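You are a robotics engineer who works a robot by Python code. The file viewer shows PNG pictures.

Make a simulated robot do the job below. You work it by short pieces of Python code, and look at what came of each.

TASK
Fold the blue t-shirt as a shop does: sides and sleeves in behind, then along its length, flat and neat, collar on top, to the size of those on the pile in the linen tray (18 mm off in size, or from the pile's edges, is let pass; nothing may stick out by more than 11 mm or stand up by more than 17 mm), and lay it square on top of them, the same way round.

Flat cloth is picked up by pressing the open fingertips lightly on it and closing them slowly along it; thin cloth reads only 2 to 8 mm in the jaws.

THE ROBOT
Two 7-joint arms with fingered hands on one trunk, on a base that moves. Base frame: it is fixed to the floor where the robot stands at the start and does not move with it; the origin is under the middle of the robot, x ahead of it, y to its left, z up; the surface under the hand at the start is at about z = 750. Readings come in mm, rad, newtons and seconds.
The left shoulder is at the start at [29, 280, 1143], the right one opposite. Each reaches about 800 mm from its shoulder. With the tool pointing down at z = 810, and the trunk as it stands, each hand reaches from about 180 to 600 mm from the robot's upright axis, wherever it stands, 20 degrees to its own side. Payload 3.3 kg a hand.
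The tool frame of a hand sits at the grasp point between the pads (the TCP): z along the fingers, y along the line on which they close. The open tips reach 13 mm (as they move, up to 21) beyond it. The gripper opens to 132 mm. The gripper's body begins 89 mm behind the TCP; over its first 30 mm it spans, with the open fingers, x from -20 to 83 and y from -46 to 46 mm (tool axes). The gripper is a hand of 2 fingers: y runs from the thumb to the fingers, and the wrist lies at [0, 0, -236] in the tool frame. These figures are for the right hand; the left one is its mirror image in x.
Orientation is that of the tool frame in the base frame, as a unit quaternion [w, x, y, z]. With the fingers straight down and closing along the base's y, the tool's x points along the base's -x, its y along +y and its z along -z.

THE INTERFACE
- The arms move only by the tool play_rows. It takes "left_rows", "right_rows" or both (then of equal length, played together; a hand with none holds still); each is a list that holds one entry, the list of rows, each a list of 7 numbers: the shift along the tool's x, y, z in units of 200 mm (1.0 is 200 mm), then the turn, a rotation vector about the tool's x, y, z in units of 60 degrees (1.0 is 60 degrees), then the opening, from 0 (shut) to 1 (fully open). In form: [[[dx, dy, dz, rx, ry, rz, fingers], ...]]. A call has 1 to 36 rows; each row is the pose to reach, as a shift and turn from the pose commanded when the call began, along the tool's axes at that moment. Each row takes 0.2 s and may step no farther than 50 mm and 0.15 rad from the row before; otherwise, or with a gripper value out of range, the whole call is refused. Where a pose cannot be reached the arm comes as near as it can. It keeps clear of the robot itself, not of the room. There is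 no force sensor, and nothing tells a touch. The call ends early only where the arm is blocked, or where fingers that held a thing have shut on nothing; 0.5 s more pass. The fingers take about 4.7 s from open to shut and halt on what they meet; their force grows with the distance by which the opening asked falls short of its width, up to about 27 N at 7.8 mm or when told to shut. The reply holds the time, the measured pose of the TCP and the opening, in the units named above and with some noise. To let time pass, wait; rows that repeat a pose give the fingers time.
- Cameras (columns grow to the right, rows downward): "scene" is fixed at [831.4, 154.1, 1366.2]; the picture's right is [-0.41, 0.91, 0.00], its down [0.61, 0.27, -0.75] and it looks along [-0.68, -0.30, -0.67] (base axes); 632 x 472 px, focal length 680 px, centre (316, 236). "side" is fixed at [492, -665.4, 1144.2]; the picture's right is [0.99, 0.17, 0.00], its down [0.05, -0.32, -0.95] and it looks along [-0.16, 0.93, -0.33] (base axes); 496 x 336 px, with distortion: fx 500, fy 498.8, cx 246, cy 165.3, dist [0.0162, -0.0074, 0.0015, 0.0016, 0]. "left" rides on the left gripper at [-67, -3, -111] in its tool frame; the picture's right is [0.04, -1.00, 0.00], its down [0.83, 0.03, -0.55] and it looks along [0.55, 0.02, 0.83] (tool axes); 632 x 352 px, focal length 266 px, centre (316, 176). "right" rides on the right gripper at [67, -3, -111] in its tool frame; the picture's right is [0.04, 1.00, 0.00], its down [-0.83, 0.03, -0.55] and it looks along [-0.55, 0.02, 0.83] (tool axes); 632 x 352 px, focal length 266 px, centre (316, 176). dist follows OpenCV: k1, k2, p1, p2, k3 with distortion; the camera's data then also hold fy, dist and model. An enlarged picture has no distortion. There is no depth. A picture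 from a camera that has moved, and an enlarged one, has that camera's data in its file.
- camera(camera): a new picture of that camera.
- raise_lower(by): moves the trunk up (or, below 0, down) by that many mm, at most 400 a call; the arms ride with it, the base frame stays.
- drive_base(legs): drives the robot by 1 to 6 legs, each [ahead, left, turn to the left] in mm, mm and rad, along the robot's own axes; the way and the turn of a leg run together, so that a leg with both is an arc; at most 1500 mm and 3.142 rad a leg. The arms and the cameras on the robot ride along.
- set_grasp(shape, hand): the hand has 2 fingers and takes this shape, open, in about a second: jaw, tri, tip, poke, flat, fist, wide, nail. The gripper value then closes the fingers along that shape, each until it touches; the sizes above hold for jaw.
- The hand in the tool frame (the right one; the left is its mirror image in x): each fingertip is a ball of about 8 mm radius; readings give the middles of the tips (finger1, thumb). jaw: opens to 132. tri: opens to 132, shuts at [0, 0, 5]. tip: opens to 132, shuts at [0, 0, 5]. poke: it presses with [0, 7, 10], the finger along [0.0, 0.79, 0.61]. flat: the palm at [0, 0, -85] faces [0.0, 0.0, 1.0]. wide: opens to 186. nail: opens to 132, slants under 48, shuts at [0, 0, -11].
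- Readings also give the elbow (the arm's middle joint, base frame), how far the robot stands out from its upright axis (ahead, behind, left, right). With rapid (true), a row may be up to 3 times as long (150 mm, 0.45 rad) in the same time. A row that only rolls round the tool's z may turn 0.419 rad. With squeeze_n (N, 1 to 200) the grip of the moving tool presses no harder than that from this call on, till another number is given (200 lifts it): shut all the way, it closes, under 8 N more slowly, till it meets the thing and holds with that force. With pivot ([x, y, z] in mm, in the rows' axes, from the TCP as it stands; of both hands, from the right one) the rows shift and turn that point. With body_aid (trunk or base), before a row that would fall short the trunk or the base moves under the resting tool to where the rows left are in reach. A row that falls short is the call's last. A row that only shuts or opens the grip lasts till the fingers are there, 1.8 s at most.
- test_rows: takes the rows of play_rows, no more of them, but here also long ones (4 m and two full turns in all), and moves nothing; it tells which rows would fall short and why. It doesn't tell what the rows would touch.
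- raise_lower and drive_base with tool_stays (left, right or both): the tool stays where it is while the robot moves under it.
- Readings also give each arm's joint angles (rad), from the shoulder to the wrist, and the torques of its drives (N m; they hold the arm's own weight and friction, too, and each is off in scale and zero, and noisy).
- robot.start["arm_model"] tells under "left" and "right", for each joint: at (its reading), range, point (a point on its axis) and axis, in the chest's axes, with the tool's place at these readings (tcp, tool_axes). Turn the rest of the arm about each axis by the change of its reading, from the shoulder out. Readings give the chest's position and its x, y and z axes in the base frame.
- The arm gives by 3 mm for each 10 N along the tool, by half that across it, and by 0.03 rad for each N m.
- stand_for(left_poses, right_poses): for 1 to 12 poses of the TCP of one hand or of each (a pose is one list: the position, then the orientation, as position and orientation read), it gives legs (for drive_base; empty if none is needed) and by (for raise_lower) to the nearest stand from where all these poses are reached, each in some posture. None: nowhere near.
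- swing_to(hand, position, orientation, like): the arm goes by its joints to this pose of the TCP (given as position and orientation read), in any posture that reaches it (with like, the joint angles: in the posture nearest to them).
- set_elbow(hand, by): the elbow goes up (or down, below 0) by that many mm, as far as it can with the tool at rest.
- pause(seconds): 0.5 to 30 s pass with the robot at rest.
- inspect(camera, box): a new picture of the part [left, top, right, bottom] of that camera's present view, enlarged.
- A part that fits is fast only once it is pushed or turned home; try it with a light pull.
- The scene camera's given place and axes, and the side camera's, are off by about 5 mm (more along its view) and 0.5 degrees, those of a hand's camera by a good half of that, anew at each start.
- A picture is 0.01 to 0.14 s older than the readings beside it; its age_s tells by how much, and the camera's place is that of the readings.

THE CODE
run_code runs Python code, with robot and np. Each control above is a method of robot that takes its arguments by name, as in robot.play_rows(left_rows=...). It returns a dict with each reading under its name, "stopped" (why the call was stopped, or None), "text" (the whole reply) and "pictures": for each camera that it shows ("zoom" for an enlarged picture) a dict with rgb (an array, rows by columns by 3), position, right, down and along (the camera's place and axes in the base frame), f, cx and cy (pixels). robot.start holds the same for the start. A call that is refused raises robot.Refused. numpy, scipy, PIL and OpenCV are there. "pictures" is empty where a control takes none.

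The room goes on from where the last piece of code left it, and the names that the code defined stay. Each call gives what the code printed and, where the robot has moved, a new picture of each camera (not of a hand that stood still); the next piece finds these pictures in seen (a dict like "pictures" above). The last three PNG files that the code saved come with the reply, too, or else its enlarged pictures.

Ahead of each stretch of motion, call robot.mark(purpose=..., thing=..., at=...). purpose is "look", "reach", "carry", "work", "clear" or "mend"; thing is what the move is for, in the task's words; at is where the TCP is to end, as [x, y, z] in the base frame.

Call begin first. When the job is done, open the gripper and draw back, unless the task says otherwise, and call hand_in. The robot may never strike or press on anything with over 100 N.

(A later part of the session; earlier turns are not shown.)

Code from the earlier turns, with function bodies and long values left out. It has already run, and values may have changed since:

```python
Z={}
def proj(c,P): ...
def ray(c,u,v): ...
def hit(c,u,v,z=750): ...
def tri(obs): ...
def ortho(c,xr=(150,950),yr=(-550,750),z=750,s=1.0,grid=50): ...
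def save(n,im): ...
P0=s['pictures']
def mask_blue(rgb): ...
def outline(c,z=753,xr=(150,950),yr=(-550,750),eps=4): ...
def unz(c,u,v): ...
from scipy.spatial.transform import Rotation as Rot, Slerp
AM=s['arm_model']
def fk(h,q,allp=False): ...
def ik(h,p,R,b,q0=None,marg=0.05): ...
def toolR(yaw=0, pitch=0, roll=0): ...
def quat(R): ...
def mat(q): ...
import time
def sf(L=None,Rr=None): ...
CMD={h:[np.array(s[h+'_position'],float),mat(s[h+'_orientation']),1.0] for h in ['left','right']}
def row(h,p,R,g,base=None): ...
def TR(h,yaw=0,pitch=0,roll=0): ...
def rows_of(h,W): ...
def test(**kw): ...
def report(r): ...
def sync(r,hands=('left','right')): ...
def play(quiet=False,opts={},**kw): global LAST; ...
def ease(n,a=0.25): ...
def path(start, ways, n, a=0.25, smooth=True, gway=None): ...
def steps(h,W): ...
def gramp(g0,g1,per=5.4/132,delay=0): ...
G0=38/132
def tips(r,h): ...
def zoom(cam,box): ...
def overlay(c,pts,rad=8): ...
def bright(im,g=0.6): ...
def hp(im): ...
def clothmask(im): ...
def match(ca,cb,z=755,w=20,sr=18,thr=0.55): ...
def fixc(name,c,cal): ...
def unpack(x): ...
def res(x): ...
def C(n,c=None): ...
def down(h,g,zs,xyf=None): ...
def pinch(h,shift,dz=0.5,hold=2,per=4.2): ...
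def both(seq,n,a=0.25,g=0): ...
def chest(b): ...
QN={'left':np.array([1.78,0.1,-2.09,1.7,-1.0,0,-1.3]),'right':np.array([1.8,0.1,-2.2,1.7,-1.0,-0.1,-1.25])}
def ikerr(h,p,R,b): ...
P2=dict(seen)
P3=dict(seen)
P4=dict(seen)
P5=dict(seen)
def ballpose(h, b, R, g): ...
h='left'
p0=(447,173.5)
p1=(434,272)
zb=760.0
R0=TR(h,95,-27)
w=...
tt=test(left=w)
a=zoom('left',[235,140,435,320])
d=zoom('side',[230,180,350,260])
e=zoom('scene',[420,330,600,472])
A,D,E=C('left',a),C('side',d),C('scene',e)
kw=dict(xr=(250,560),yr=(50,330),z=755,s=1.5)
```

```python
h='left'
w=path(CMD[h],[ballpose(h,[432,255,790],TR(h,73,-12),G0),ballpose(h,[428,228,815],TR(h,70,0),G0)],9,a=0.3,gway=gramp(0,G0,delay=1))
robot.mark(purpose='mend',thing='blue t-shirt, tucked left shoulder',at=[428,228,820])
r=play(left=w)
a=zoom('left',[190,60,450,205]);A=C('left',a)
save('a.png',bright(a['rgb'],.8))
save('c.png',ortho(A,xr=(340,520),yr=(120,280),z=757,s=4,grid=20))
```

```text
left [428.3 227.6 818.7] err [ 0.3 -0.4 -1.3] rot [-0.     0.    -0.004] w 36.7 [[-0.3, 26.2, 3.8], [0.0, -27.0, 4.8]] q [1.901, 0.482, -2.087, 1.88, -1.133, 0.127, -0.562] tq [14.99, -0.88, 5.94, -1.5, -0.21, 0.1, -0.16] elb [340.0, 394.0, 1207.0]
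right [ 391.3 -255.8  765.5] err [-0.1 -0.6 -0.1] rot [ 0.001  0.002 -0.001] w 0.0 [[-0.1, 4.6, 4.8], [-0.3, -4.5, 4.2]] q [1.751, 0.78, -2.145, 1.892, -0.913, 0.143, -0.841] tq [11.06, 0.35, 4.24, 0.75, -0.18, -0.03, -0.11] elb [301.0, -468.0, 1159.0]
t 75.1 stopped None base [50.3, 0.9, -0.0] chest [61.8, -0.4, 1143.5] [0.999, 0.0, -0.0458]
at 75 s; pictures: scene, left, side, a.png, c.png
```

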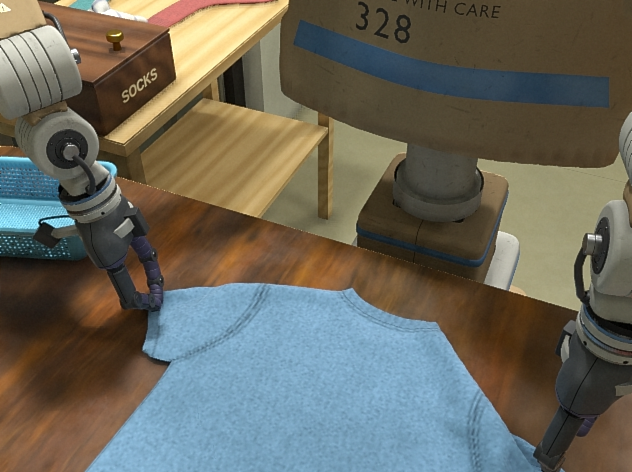

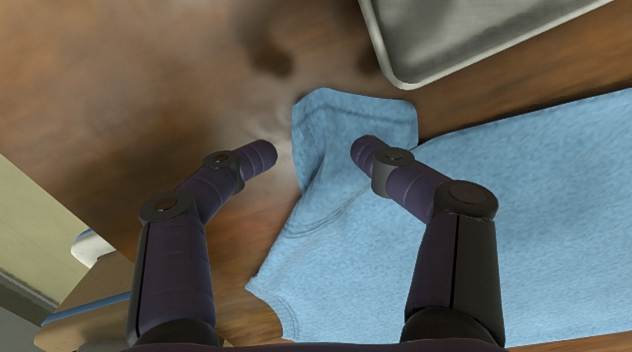

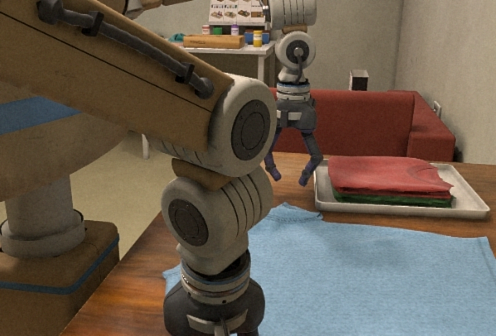

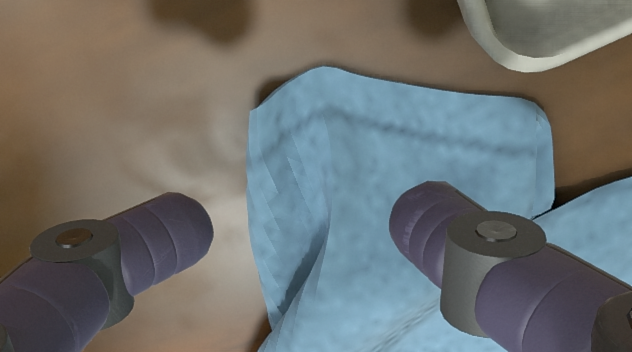

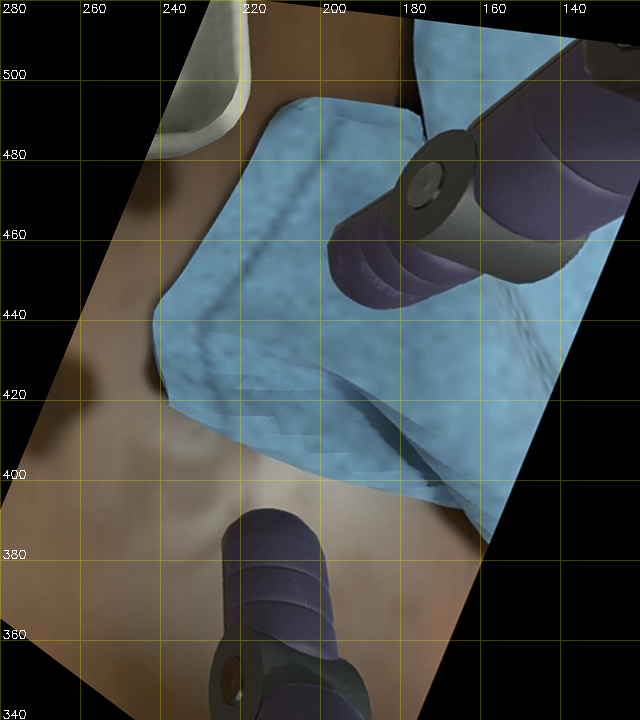

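```python
h='left';R0=TR(h,73,0);g=np.array([434,224.])
w=path(CMD[h],[(np.r_[g,769],R0,G0)],5,a=0.3)+[(np.r_[g,765],R0,G0)]
keep=list(CMD[h]);CMD[h]=list(w[-1]);w2=pinch(h,[0,0],dz=0);CMD[h]=list(w2[-1])
w3=path(CMD[h],[(np.array([430,236,795.]),R0,0),(np.array([420,264,820.]),TR(h,64,8),0)],9,a=0.3)
CMD[h]=keep
robot.mark(purpose='mend',thing='blue t-shirt, tucked left shoulder',at=[420,264,820])
r=play(left=w+w2+w3)
a=zoom('left',[190,100,450,345]);d=zoom('side',[200,160,350,260])
```

```text
left [421.  264.4 818.6] err [ 1.   0.4 -1.4] rot [ 0.004 -0.002  0.002] w 9.9 [[0.5, 6.6, 2.4], [0.3, -9.9, 2.2]] q [1.941, 0.48, -2.145, 1.988, -1.196, 0.023, -0.581] tq [13.46, -0.35, 5.35, -1.2, -0.78, -0.04, -0.09] elb [337.1, 394.0, 1215.0]
right [ 391.3 -255.7  765.5] err [-0.1 -0.5 -0.1] rot [ 0.001  0.002 -0.001] w 0.0 [[-0.1, 4.6, 4.8], [-0.3, -4.5, 4.2]] q [1.752, 0.782, -2.143, 1.892, -0.915, 0.145, -0.84] tq [11.23, -0.04, 4.04, 0.6, -0.36, -0.1, -0.11] elb [301.0, -468.0, 1159.0]
t 81.4 stopped None base [50.3, 0.9, -0.0] chest [61.9, -0.4, 1142.7] [0.9989, 0.0, -0.046]
at 82 s; pictures: scene, left, side, 253_zoom.png, 254_zoom.png
```

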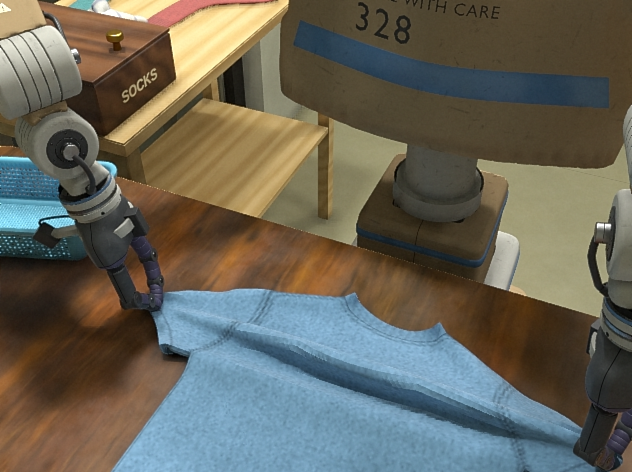

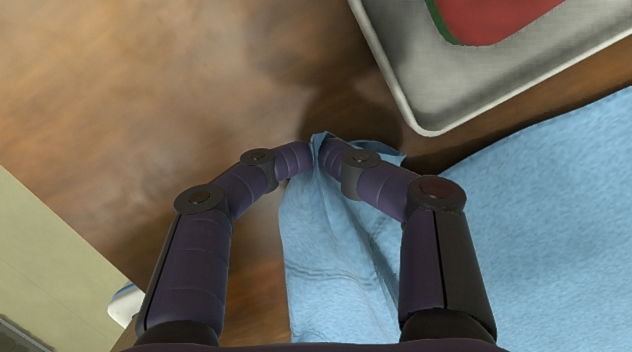

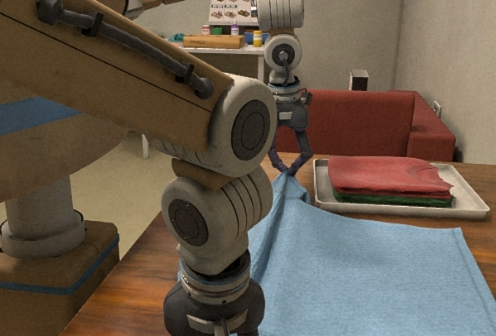

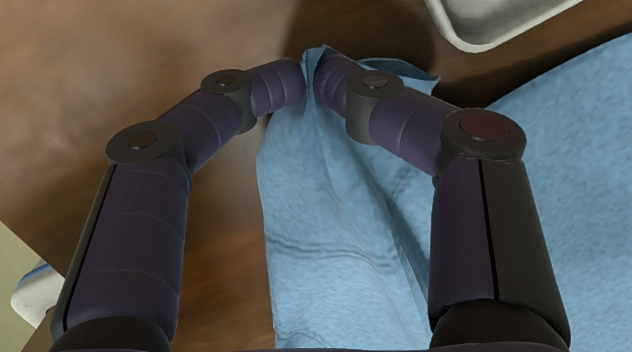

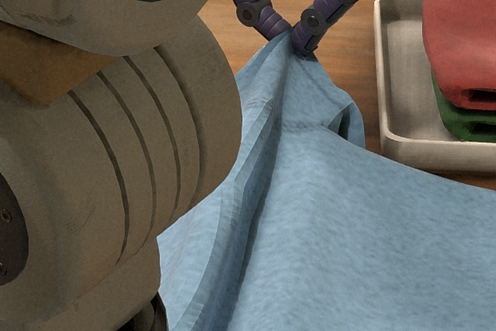

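```python
GD=70/132
h='left';R0=TR(h,62,4)
w=path(CMD[h],[(np.array([416,264,783.]),R0,0)],4,a=0.3)
w+=[(np.array([416-i,264+0.5*i,783.]),R0,i*5.4/132) for i in range(1,5)]
w+=path(w[-1],[(np.array([405,258,822.]),TR(h,55,2),GD),(np.array([325,150,835.]),TR(h,-25,0),GD)],15,a=0.3,gway=gramp(w[-1][2],GD))
h='right';p,R0,_=CMD[h]
v=[(p+[0,0,min(i,4)*3.],R0,0) for i in range(1,5)]
v+=path(v[-1],[(p+[-3,4,50],TR(h,-62,-10),GD),(np.array([305,-100,835.]),TR(h,20,0),GD)],19,a=0.3,gway=gramp(0,GD))
tt=test(left=w,right=v);print(steps('left',w),steps('right',v),tt)
robot.mark(purpose='mend',thing='blue t-shirt, ridge across the back',at=[325,150,835])
if 'every row' in tt: r=play(left=w,right=v)
kw=dict(xr=(180,780),yr=(-320,340),z=756,s=1.0)
save('a.png',np.hstack([ortho(C('left'),**kw),ortho(C('right'),**kw)]))
save('b.png',np.hstack([ortho(C('scene'),**kw),ortho(C('side'),**kw)]))
```

```text
[19.394  0.145] [18.927  0.121] every row is in reach
left fingertips at the last pose, as now bent (base frame): [[329.0, 157.0, 832.0], [322.0, 142.0, 832.0]]
right fingertips at the last pose, as now bent (base frame): [[307.0, -105.0, 829.0], [303.0, -96.0, 830.0]]
left [325.5 150.6 833.5] err [ 0.5  0.6 -1.5] rot [0.002 0.002 0.001] w 69.4 [[-0.1, 41.9, 5.6], [-0.3, -42.7, 5.0]] q [1.984, 0.241, -2.025, 2.262, -1.072, 0.058, -1.623] tq [12.38, 0.23, 5.18, -0.49, -0.13, 0.0, -0.14] elb [351.0, 325.0, 1236.0]
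right [ 305.3 -100.3  833.7] err [ 0.3 -0.3 -1.3] rot [-0.002 -0.002 -0.003] w 69.4 [[0.4, 41.8, 4.8], [-0.4, -43.4, 5.7]] q [1.977, 0.052, -1.963, 2.218, -1.066, 0.073, -1.375] tq [10.67, 2.23, 4.18, 0.28, -0.15, -0.06, -0.1] elb [354.0, -269.0, 1236.0]
t 86.7 stopped None base [50.3, 0.9, -0.0] chest [61.6, 0.3, 1142.5] [0.9989, 0.0, -0.0459]
at 87 s; pictures: scene, right, left, side, a.png, b.png
```

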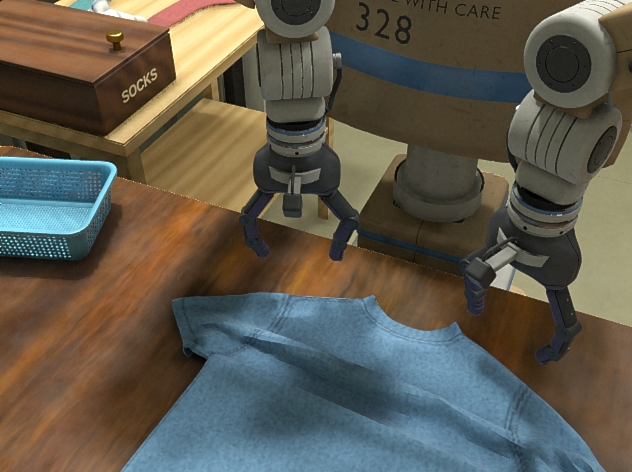

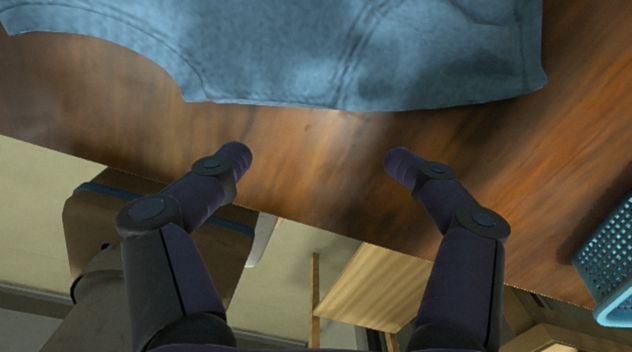

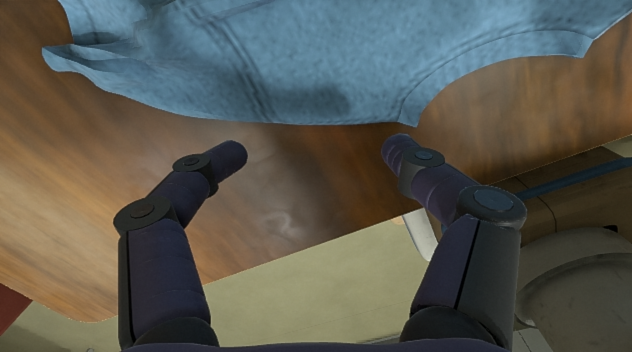

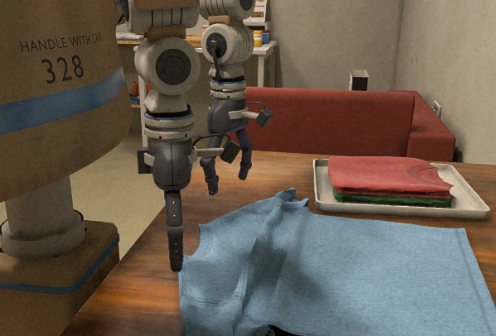

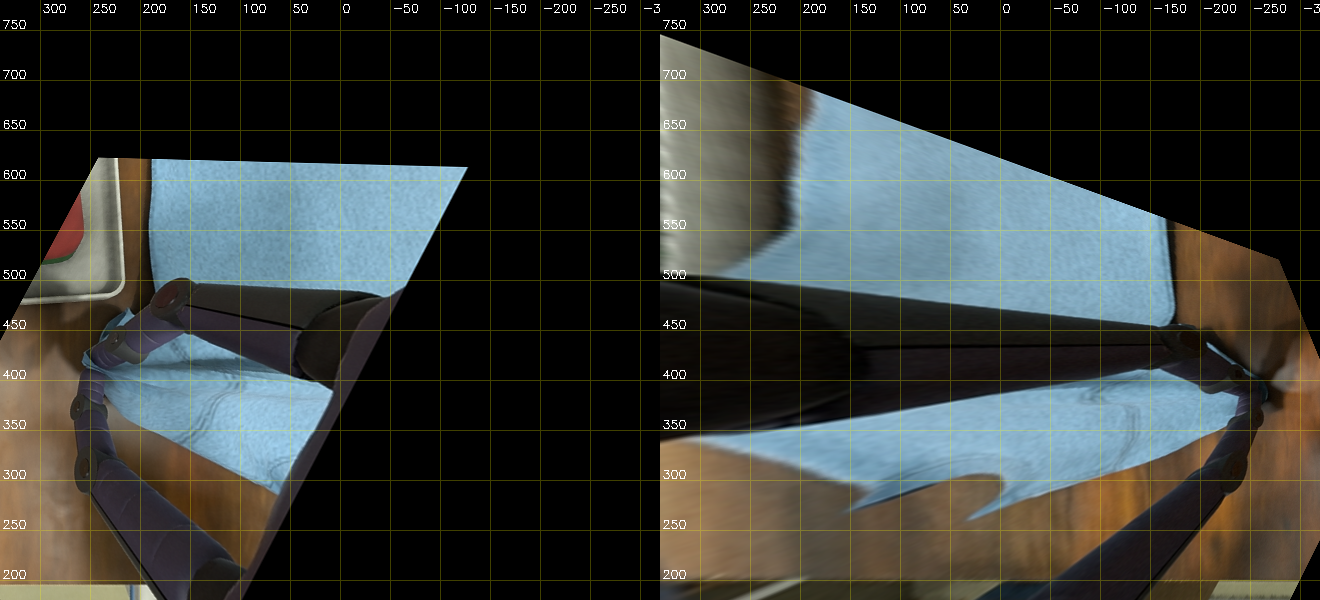

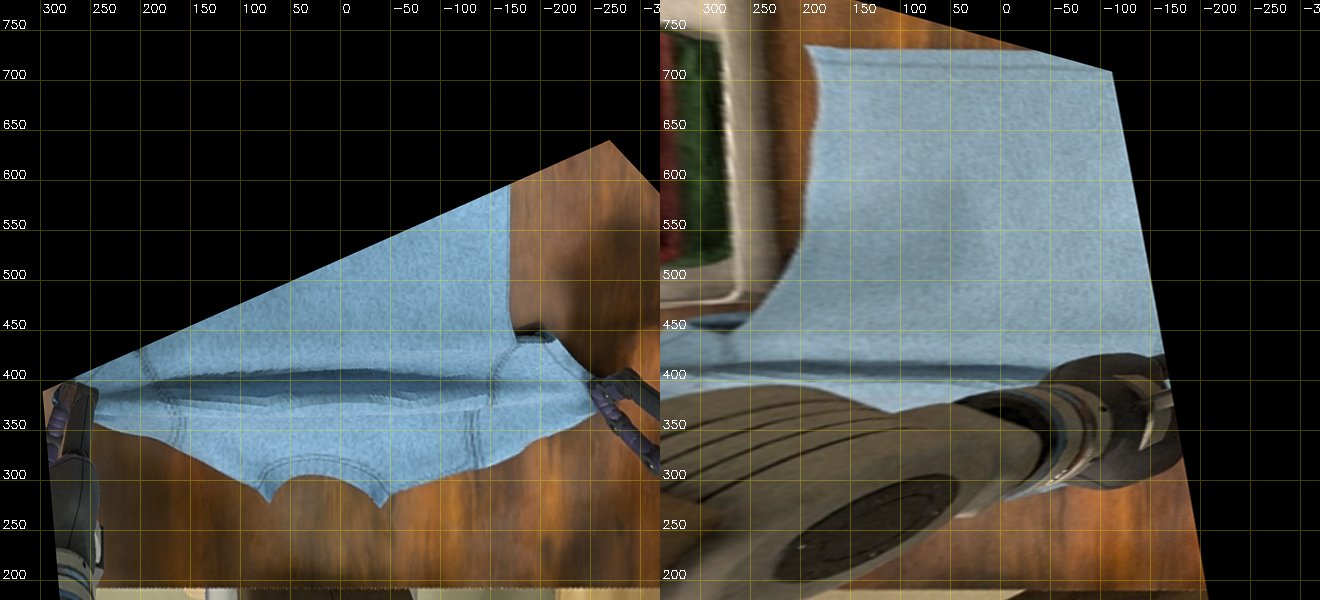

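```python
kw=dict(xr=(230,480),yr=(-300,320),z=756,s=2.0)
save('a.png',np.vstack([ortho(C('left'),**kw),ortho(C('right'),**kw)]))
kw=dict(xr=(180,780),yr=(-320,340),z=756,s=1.0)
save('b.png',np.hstack([ortho(C('scene'),**kw),ortho(C('side'),**kw)]))
```

```text
at 87 s; pictures: a.png, b.png
```

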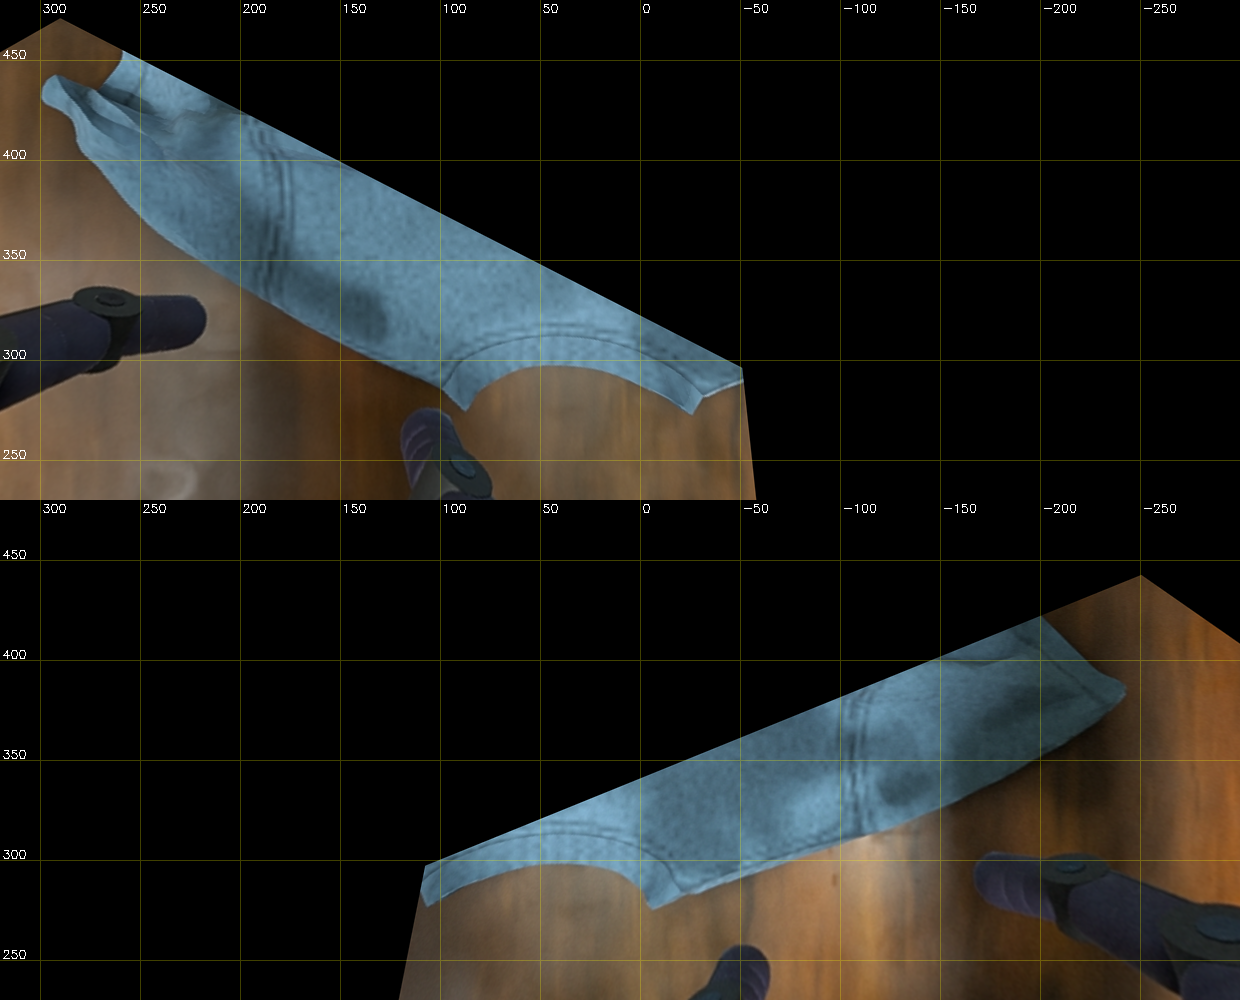

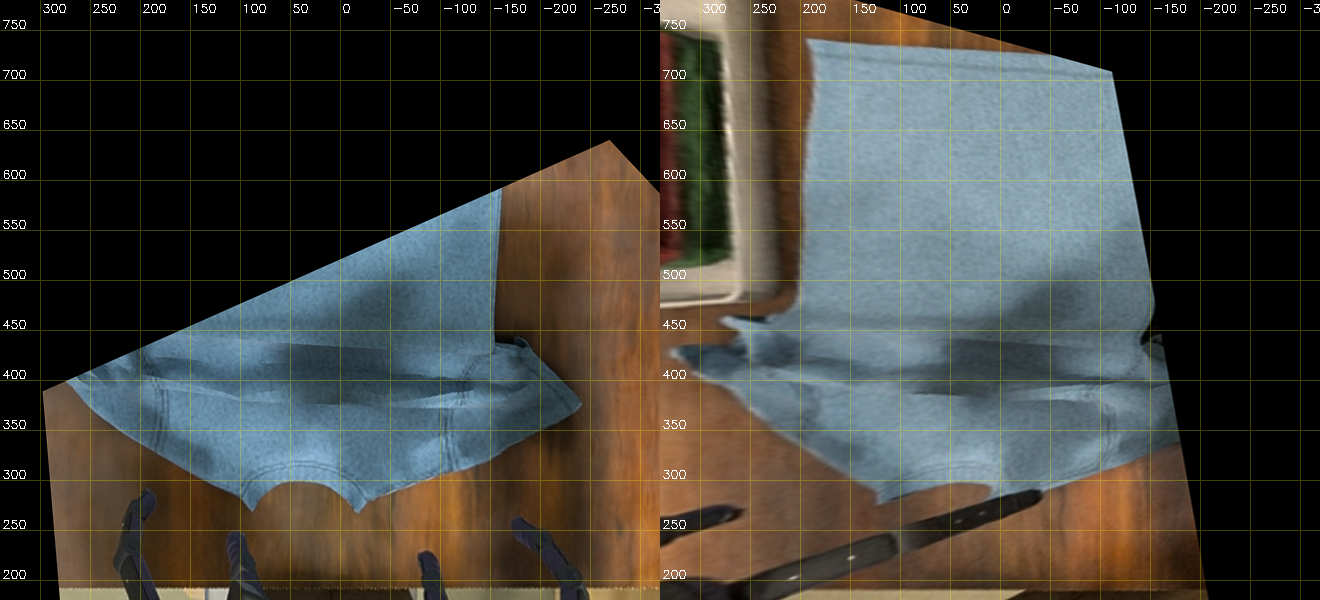

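```python
W={}
for h,p0,p1,y0,y1 in [('left',(327,149),(243,121),-26.5,-22),('right',(315,-75),(247,-104),17,21)]:
    zb=760.2;R0=TR(h,y0,-8)
    w=path(CMD[h],[ballpose(h,[*p0,zb+4],R0,GD)],7,a=0.3)+[ballpose(h,[*p0,zb],R0,GD)]*2
    for f in ease(14,0.3):
        w.append(ballpose(h,[p0[0]+(p1[0]-p0[0])*f,p0[1]+(p1[1]-p0[1])*f,zb],TR(h,y0+(y1-y0)*f,-8-6*f),GD))
    W[h]=w
tt=test(**W);print(steps('left',W['left']),tt)
robot.mark(purpose='mend',thing='blue t-shirt, ridge across the back',at=[243,121,765])
if 'every row' in tt: r=play(**W)
```

```text
[13.452  0.029] every row is in reach
left fingertips at the last pose, as now bent (base frame): [[259.0, 160.0, 758.0], [228.0, 82.0, 759.0]]
right fingertips at the last pose, as now bent (base frame): [[262.0, -144.0, 759.0], [232.0, -65.0, 759.0]]
left [245.7 121.1 765.2] err [1.6 0.6 0.1] rot [ 0.004 -0.006  0.   ] w 69.4 [[0.3, 41.5, 4.4], [-0.3, -43.9, 5.9]] q [1.73, 0.009, -2.065, 2.11, -1.073, 0.094, -1.487] tq [10.62, 0.47, 5.01, 0.84, 0.14, 0.16, -0.17] elb [368.0, 258.0, 1162.0]
right [ 249.1 -104.2  765.6] err [ 1.  -0.6  0.5] rot [-0.003  0.     0.005] w 68.3 [[-0.1, 43.1, 4.5], [-0.3, -42.9, 4.7]] q [1.761, -0.051, -2.089, 2.051, -1.016, 0.143, -1.475] tq [9.66, 0.35, 3.74, 1.04, -0.03, 0.29, -0.09] elb [366.0, -241.0, 1171.0]
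t 91.6 stopped None base [50.3, 0.9, -0.0] chest [61.7, 0.2, 1141.7] [0.9989, 0.0, -0.0462]
at 92 s; pictures: scene, right, left, side
```

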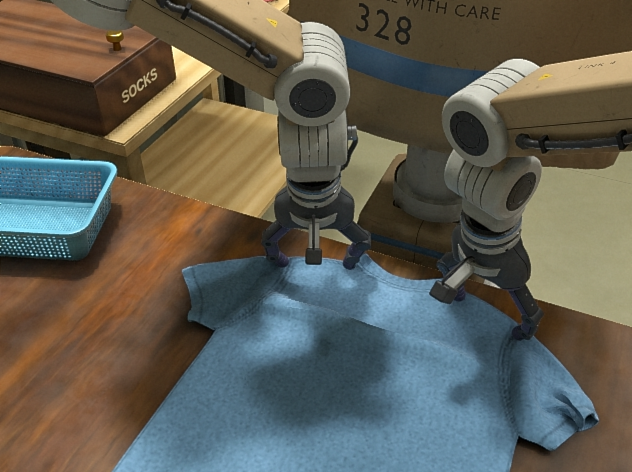

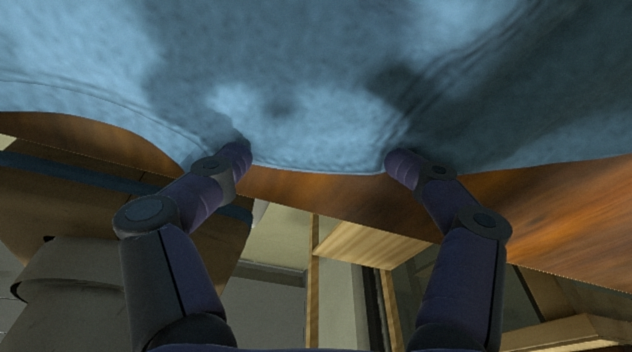

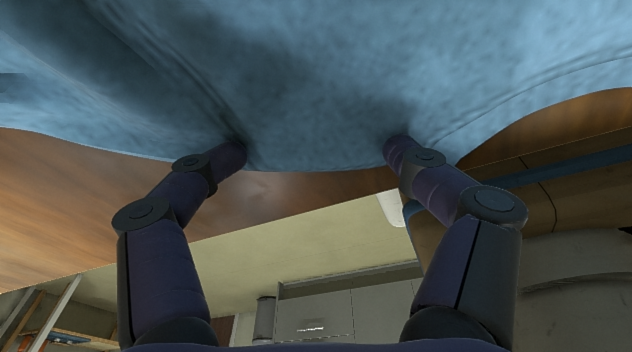

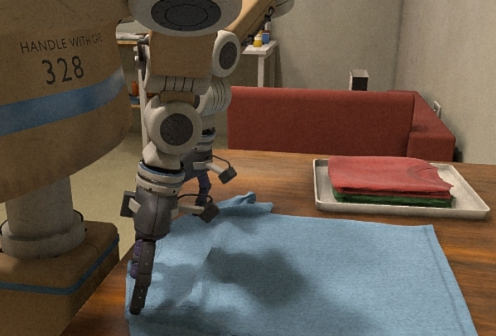

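```python
P10=dict(seen)
kw=dict(xr=(180,780),yr=(-320,340),z=756,s=1.0)
save('b.png',np.hstack([ortho(C('scene'),**kw),ortho(C('side'),**kw)]))
a=zoom('scene',[490,350,620,460]);b=zoom('side',[150,180,380,336]);d=zoom('scene',[170,230,500,440])
save('a.png',np.vstack([a['rgb'],d['rgb']]));save('c.png',b['rgb'])
```

```text
at 92 s; pictures: b.png, a.png, c.png
```

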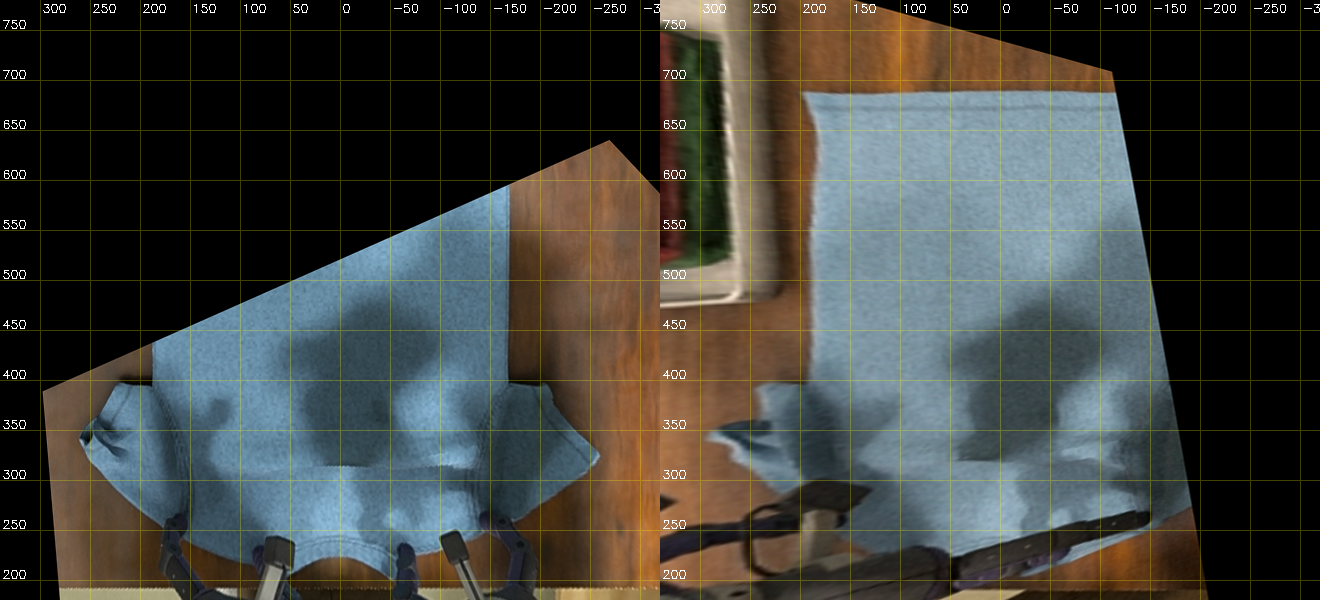

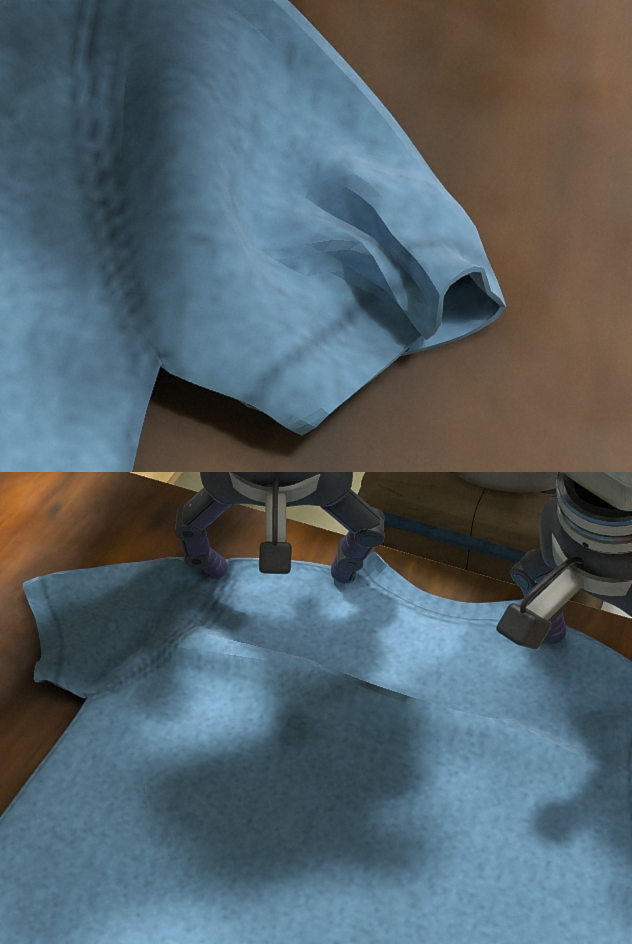

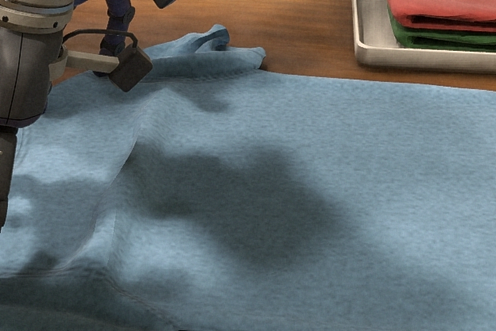

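```python
views=[C('left',P3['left']),C('left',P5['left']),C('left',P4['left']),C('right',P0['right']),C('side',Z['s_pile']),C('left',P2['left'])]
for z in (790,):
    kw=dict(xr=(460,800),yr=(220,540),z=z,s=1.3,grid=20)
    ims=[ortho(v,**kw) for v in views]
    save('a.png',np.vstack([np.hstack(ims[:3]),np.hstack(ims[3:])]))
# tray rim and pile points by two views
sp=C('side',Z['s_p2']);rp=C('right',Z['r_pcol'])
print(tri([(rp,139,287),(sp,320,184)]),tri([(rp,432,276),(sp,241,93)]))
l4=C('left',P4['left'])
print('red hem corner',tri([(l4,79,74),(sp,302,243),(rp,17,243)]),'red shoulder',tri([(l4,47,74),(sp,298,205),(rp,60,262)]),'green hem',tri([(l4,118,77),(sp,307,290)]),'green collar tip',tri([(l4,32,51),(sp,331,242)]))
```

```text
(array([749.39443379, 330.72146927, 782.96161135]), [np.float64(0.3), np.float64(0.3)]) (array([738.89532249, 439.18131109, 782.88011637]), [np.float64(0.4), np.float64(0.4)])
red hem corner (array([733.04088454, 278.08403597, 777.84957999]), [np.float64(1.0), np.float64(0.4), np.float64(0.7)]) red shoulder (array([730.80006246, 286.32286228, 789.5304777 ]), [np.float64(0.6), np.float64(1.1), np.float64(0.8)]) green hem (array([733.6078582 , 261.6458436 , 766.11846737]), [np.float64(0.7), np.float64(0.7)]) green collar tip (array([754.43401969, 320.57899753, 762.906458  ]), [np.float64(0.1), np.float64(0.1)])
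at 92 s; pictures: a.png
```

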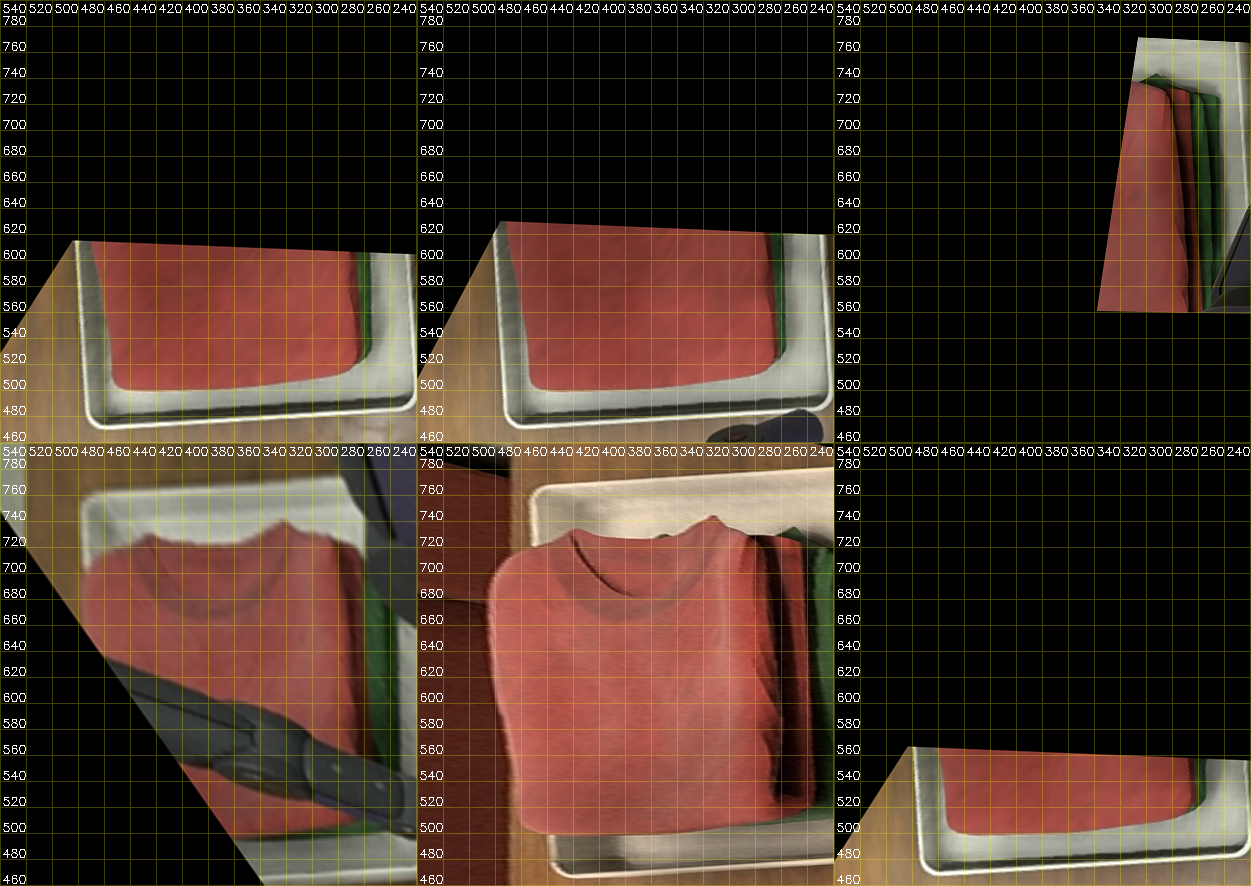

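```python
def rodr(a,t):
    K=np.array([[0,-a[2],a[1]],[a[2],0,-a[0]],[-a[1],a[0],0]]);return np.eye(3)+np.sin(t)*K+(1-np.cos(t))*K@K
MD={h:dict(a=[np.array(v)/np.linalg.norm(v) for v in AM[h]['axis']],p=[np.array(v) for v in AM[h]['point']],at=np.array(AM[h]['at']),tcp=np.array(AM[h]['tcp']),ta=np.array(AM[h]['tool_axes']).T,rg=np.array(AM[h]['range'])) for h in AM}
def fk2(h,q):
    m=MD[h];R=np.eye(3);t=np.zeros(3);P=[];A=[]
    for i in range(7):
        P.append(R@m['p'][i]+t);A.append(R@m['a'][i]);Ri=rodr(m['a'][i],q[i]-m['at'][i])
        t=R@(m['p'][i]-Ri@m['p'][i])+t;R=R@Ri
    return R@m['tcp']+t,R@m['ta'],np.array(P),np.array(A)
def chestd(p):
    d=np.array([abs(p[0]+5)-65,abs(p[1])-145,abs(p[2]+90)-90]);return np.linalg.norm(np.maximum(d,0))+min(d.max(),0)-60
def ik2(h,p,R,b,q0=None,it=60):
    c_,A_=chest(b);pl=A_.T@(np.array(p,float)-c_);Rl=A_.T@R
    lo=MD[h]['rg'][:,0]+.06;hi=MD[h]['rg'][:,1]-.06;lo=lo.copy();lo[1]=-0.1;lo[3]=0.45
    q=np.clip(QN[h] if q0 is None else q0,lo,hi)
    for k in range(it):
        T,RR,P,A=fk2(h,q);e=np.r_[pl-T,200*Rot.from_matrix(Rl@RR.T).as_rotvec()]
        if np.linalg.norm(e)<0.5: break
        J=np.vstack([np.cross(A,T-P).T,200*A.T])
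        for _ in range(3):
            dq=J.T@np.linalg.solve(J@J.T+200*np.eye(6),e)
            bl=((q<=lo+1e-6)&(dq<0))|((q>=hi-1e-6)&(dq>0))
            if not bl.any(): break
            J[:,bl]=0
        dq*=min(1,0.3/max(1e-9,abs(dq).max()));q=np.clip(q+dq,lo,hi)
    T,RR,P,A=fk2(h,q)
    cl=min(min(chestd(P[3]+(P[5]-P[3])*f) for f in (0,.33,.66,1)),min(chestd(P[5]+(T-P[5])*f) for f in (.3,.6)))-48
    return q,np.linalg.norm(e),cl,np.array([A_@v+c_ for v in (P[1],P[3],P[5],T)])
def ok(h,p,R,b,q0=None):
    q,e,cl,_=ik2(h,p,R,b,q0);return e<2 and cl>5
def RX(d): return Rot.from_euler('x',d,degrees=True).as_matrix()
def RY(d): return Rot.from_euler('y',d,degrees=True).as_matrix()
t=time.time();c=9
# left fold. tilt>0: fingers point outward (+y)
for th in [-25,-35,-45,-55]:
    for by in [75,150,225]:
        b=(50,by,np.radians(th),0)
        hs=[tl for tl in (-30,-15,0,15) if ok('left',[645,c+169,765],TR('left',90,tl),b)]
        he=[tl for tl in (-30,-15,0,15,30) if ok('left',[650,c+30,780],TR('left',90,tl),b)]
        ss=[tl for tl in (0,15,30,45,55) if ok('right',[340,c+250,765],TR('right',58,tl),b)]
        se=[tl for tl in (0,15,30,45,60) if ok('right',[340,c-55,780],TR('right',75,tl),b)]
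        print(th,by,'hem start',hs,'end',he,'| sleeve start',ss,'end',se)
print(time.time()-t)
```

```text
-25 75 hem start [-30, -15, 0, 15] end [-30, -15] | sleeve start [] end []
-25 150 hem start [-30, -15, 0] end [-30] | sleeve start [] end []
-25 225 hem start [-30, -15] end [] | sleeve start [] end []
-35 75 hem start [-30, -15, 0, 15] end [-30, -15, 0] | sleeve start [] end []
-35 150 hem start [-30, -15, 0, 15] end [-30, -15] | sleeve start [] end []
-35 225 hem start [-30, -15, 0] end [-30] | sleeve start [] end []
-45 75 hem start [-30, -15, 0, 15] end [-30, -15, 0, 15] | sleeve start [] end []
-45 150 hem start [-30, -15, 0, 15] end [-30, -15, 0] | sleeve start [] end []
-45 225 hem start [-30, -15, 0, 15] end [-30, -15] | sleeve start [] end []
-55 75 hem start [-30, -15, 0, 15] end [-30, -15, 0, 15] | sleeve start [] end []
-55 150 hem start [-30, -15, 0, 15] end [-30, -15, 0, 15] | sleeve start [] end []
-55 225 hem start [-30, -15, 0, 15] end [-30, -15, 0] | sleeve start [] end []
2.783829927444458
at 92 s; pictures: none, as the robot has not moved
```

```python
for th,by in [(-35,150),(-35,225),(-25,150),(-45,225)]:
    b=(50,by,np.radians(th),0)
    for p,yw,tl in [([340,c+250,765],58,45),([340,c+250,765],30,45),([340,c+250,765],-122,-30),([340,c-55,780],58,30),([340,c-55,780],20,30)]:
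        q,e,cl,P=ik2('right',p,TR('right',yw,tl),b);print(th,by,p,yw,tl,np.round(q,2),round(e),round(cl))
print('opposite pairing')
for th in [25,35,45,55]:
    for by in [75,150,225,300]:
        b=(50,by,np.radians(th),0)
        hs=[tl for tl in (-15,0,15,30,45) if ok('right',[645,c+169,765],TR('right',90,tl),b)]
        he=[tl for tl in (0,15,30,45,60) if ok('right',[650,c+30,780],TR('right',90,tl),b)]
        ss=[tl for tl in (-30,-15,0,15) if ok('left',[340,c+250,765],TR('left',58,tl),b)]
        se=[(yw,tl) for yw in (60,90,120) for tl in (-30,-15,0) if ok('left',[340,c-55,780],TR('left',yw,tl),b)]
        print(th,by,'hem start',hs,'end',he,'| sleeve start',ss,'end',se)
```

```text
-35 150 [340, 259, 765] 58 45 [ 1.34 -0.1  -1.95  1.83 -0.4  -0.43 -2.94] 106 37
-35 150 [340, 259, 765] 30 45 [ 1.1  -0.1  -1.92  1.84 -0.36 -0.82 -2.94] 92 -7
-35 150 [340, 259, 765] -122 -30 [ 0.66 -0.1  -1.35  1.55 -1.05 -0.74 -0.54] 125 37
-35 150 [340, -46, 780] 58 30 [ 1.93 -0.04 -2.51  1.77 -0.11  0.07 -2.94] 11 150
-35 150 [340, -46, 780] 20 30 [ 1.8   0.02 -2.25  1.98 -0.52 -0.47 -2.33] 0 106
-35 225 [340, 259, 765] 58 45 [ 1.5  -0.1  -2.12  1.85 -0.24 -0.4  -2.94] 59 55
-35 225 [340, 259, 765] 30 45 [ 1.01 -0.1  -1.69  1.81 -0.73 -0.92 -2.94] 37 1
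-35 225 [340, 259, 765] -122 -30 [ 0.87 -0.1  -1.35  1.56 -1.16 -0.62 -0.38] 65 68
-35 225 [340, -46, 780] 58 30 [ 1.95  0.07 -2.51  1.74 -0.21  0.16 -2.94] 40 168
-35 225 [340, -46, 780] 20 30 [ 1.82  0.24 -2.33  1.96 -0.4  -0.36 -2.58] 0 149
-25 150 [340, 259, 765] 58 45 [ 1.37 -0.1  -2.04  1.82 -0.29 -0.52 -2.94] 64 41
-25 150 [340, 259, 765] 30 45 [ 1.06 -0.1  -1.9   1.82 -0.36 -0.98 -2.94] 63 -8
-25 150 [340, 259, 765] -122 -30 [ 0.9  -0.1  -1.53  1.58 -0.96 -0.72 -0.2 ] 92 50
-25 150 [340, -46, 780] 58 30 [ 1.93  0.17 -2.51  1.98 -0.18 -0.11 -2.94] 11 152
-25 150 [340, -46, 780] 20 30 [ 1.8   0.15 -2.28  2.15 -0.59 -0.63 -2.18] 0 86
-45 225 [340, 259, 765] 58 45 [ 1.5  -0.1  -2.11  1.9  -0.2  -0.35 -2.94] 98 42
-45 225 [340, 259, 765] 30 45 [ 1.05 -0.1  -1.69  1.83 -0.74 -0.76 -2.94] 70 5
-45 225 [340, 259, 765] -122 -30 [ 0.79 -0.1  -1.36  1.54 -1.14 -0.57 -0.57] 101 57
-45 225 [340, -46, 780] 58 30 [ 1.92 -0.1  -2.51  1.53 -0.12  0.32 -2.94] 43 154
-45 225 [340, -46, 780] 20 30 [ 1.8   0.05 -2.3   1.75 -0.37 -0.19 -2.65] 0 156
opposite pairing
25 75 hem start [] end [] | sleeve start [-30, -15, 0] end []
25 150 hem start [] end [60] | sleeve start [] end []
25 225 hem start [] end [60] | sleeve start [] end []
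25 300 hem start [] end [45] | sleeve start [] end []
35 75 hem start [] end [] | sleeve start [] end []
35 150 hem start [] end [] | sleeve start [] end []
35 225 hem start [] end [60] | sleeve start [] end []
35 300 hem start [] end [] | sleeve start [] end []
45 75 hem start [] end [] | sleeve start [] end []
45 150 hem start [] end [] | sleeve start [] end []
45 225 hem start [] end [] | sleeve start [] end []
45 300 hem start [] end [] | sleeve start [] end []
55 75 hem start [] end [] | sleeve start [] end []
55 150 hem start [] end [] | sleeve start [] end []
55 225 hem start [] end [60] | sleeve start [] end []
55 300 hem start [] end [45] | sleeve start [] end []
at 92 s; pictures: none, as the robot has not moved
```

```python
b=(50.3,0.9,0,0)
def lastok(h,W):
    t_=test(**{h:W}).split('\n')[0];return t_
for (x,y) in [(300,100),(300,160),(300,220),(380,100),(380,160),(380,220),(460,100),(460,160)]:
    for yw,tl in [(58,30),(58,50),(75,50)]:
        Wt=path(CMD['right'],[(np.array([330,-100,860.]),TR('right',20,5),GD),(np.array([x,y,800.]),TR('right',yw,tl),GD)],10)
        # keep the left hand out of the way
        Wl=path(CMD['left'],[(np.array([300,200,900.]),TR('left',0,0),GD),(np.array([500,400,950.]),TR('left',0,20),GD),(np.array([600,420,950.]),TR('left',0,30),GD)],5)+[None]*5
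        Wl=Wl[:5]+[Wl[4]]*5
        tx=test(left=Wl,right=Wt).split('\n')[0]
        q,e,cl,P=ik2('right',[x,y,800],TR('right',yw,tl),b)
        print(x,y,yw,tl,'| mine',round(e),round(cl),np.round(q,2),'|',tx[:190])
```

```text
300 100 58 30 | mine 15 22 [ 1.14 -0.1  -1.5   1.95 -1.41 -0.82 -2.35] | every row is in reach
300 100 58 50 | mine 0 -21 [ 1.44 -0.1  -2.14  2.13 -0.39 -1.15 -2.57] | every row is in reach
300 100 75 50 | mine 0 28 [ 1.67 -0.1  -2.42  2.1   0.16 -0.76 -2.94] | every row is in reach
300 160 58 30 | mine 68 44 [ 0.96 -0.1  -1.37  1.76 -1.38 -0.88 -2.64] | right hand would fall short: row 9, 10 (row 9: the arm would meet the robot's body; short by 43.0 mm and 0.087 rad; no clear posture reaches the last pose from here; it does with the base -7
300 160 58 50 | mine 0 -20 [ 1.09 -0.1  -1.82  1.92 -0.5  -1.14 -2.94] | every row is in reach
300 160 75 50 | mine 2 29 [ 1.44 -0.1  -2.08  1.91 -0.25 -0.72 -2.94] | every row is in reach
300 220 58 30 | mine 95 35 [ 1.07 -0.1  -1.67  1.72 -0.82 -0.81 -2.78] | right hand would fall short: row 8, 9, 10 (row 8: the arm would meet the robot's body; short by 52.0 mm and 0.087 rad; no clear posture reaches the last pose from here; it does with the base
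300 220 58 50 | mine 48 11 [ 1.17 -0.1  -1.86  1.83 -0.37 -0.93 -2.94] | right hand would fall short: row 9, 10 (row 9: the arm would meet the robot's body; short by 58.0 mm and 0.105 rad; no clear posture reaches the last pose from here; it does with the base -7
300 220 75 50 | mine 42 49 [ 1.26 -0.1  -1.76  1.77 -0.59 -0.62 -2.94] | every row is in reach
380 100 58 30 | mine 0 90 [ 1.43 -0.1  -1.68  1.72 -1.09 -0.55 -2.49] | every row is in reach
380 100 58 50 | mine 0 59 [ 1.66 -0.1  -2.31  1.96 -0.11 -0.84 -2.6 ] | every row is in reach
380 100 75 50 | mine 0 108 [ 1.69 -0.   -2.39  1.88  0.11 -0.45 -2.94] | every row is in reach
380 160 58 30 | mine 52 103 [ 1.05 -0.1  -1.3   1.53 -1.23 -0.78 -2.91] | right hand would fall short: row 10 (row 10: the arm would meet the robot's body; short by 18.0 mm and 0.035 rad; the last pose is in reach with the trunk moved by -300.0 mm; with body_aid t
380 160 58 50 | mine 0 59 [ 1.36 -0.1  -1.95  1.75 -0.4  -0.83 -2.8 ] | every row is in reach
380 160 75 50 | mine 0 108 [ 1.57 -0.1  -2.19  1.7  -0.11 -0.43 -2.92] | every row is in reach
380 220 58 30 | mine 111 101 [ 0.99 -0.1  -1.31  1.44 -1.09 -0.76 -2.94] | right hand would fall short: row 8, 9, 10 (row 8: the arm would meet the robot's body; short by 18.0 mm and 0.035 rad; no clear posture reaches the last pose from here; it does with the base
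380 220 58 50 | mine 37 73 [ 1.29 -0.1  -1.9   1.65 -0.29 -0.72 -2.94] | right hand would fall short: row 10 (row 10: the arm would meet the robot's body; short by 21.0 mm and 0.035 rad; no clear posture reaches the last pose from here; it does with the base 0.0 
380 220 75 50 | mine 39 110 [ 1.47 -0.1  -2.06  1.62 -0.17 -0.4  -2.94] | every row is in reach
460 100 58 30 | mine 0 146 [ 1.55 -0.1  -1.82  1.44 -0.86 -0.29 -2.69] | every row is in reach
460 100 58 50 | mine 0 138 [ 1.73 -0.1  -2.41  1.71 -0.   -0.55 -2.59] | every row is in reach
460 100 75 50 | mine 0 162 [ 1.67  0.01 -2.38  1.58  0.09 -0.16 -2.93] | every row is in reach
460 160 58 30 | mine 31 138 [ 1.32 -0.1  -1.58  1.37 -0.87 -0.45 -2.94] | right hand would fall short: row 10 (row 10: the arm would meet the robot's body; short by 8.0 mm and 0.017 rad; the last pose is in reach with the trunk moved by -300.0 mm; with body_aid th
460 160 58 50 | mine 0 134 [ 1.46 -0.1  -2.01  1.51 -0.31 -0.54 -2.83] | every row is in reach
460 160 75 50 | mine 3 149 [ 1.57 -0.1  -2.21  1.4  -0.08 -0.13 -2.94] | every row is in reach
at 92 s; pictures: scene, side
```

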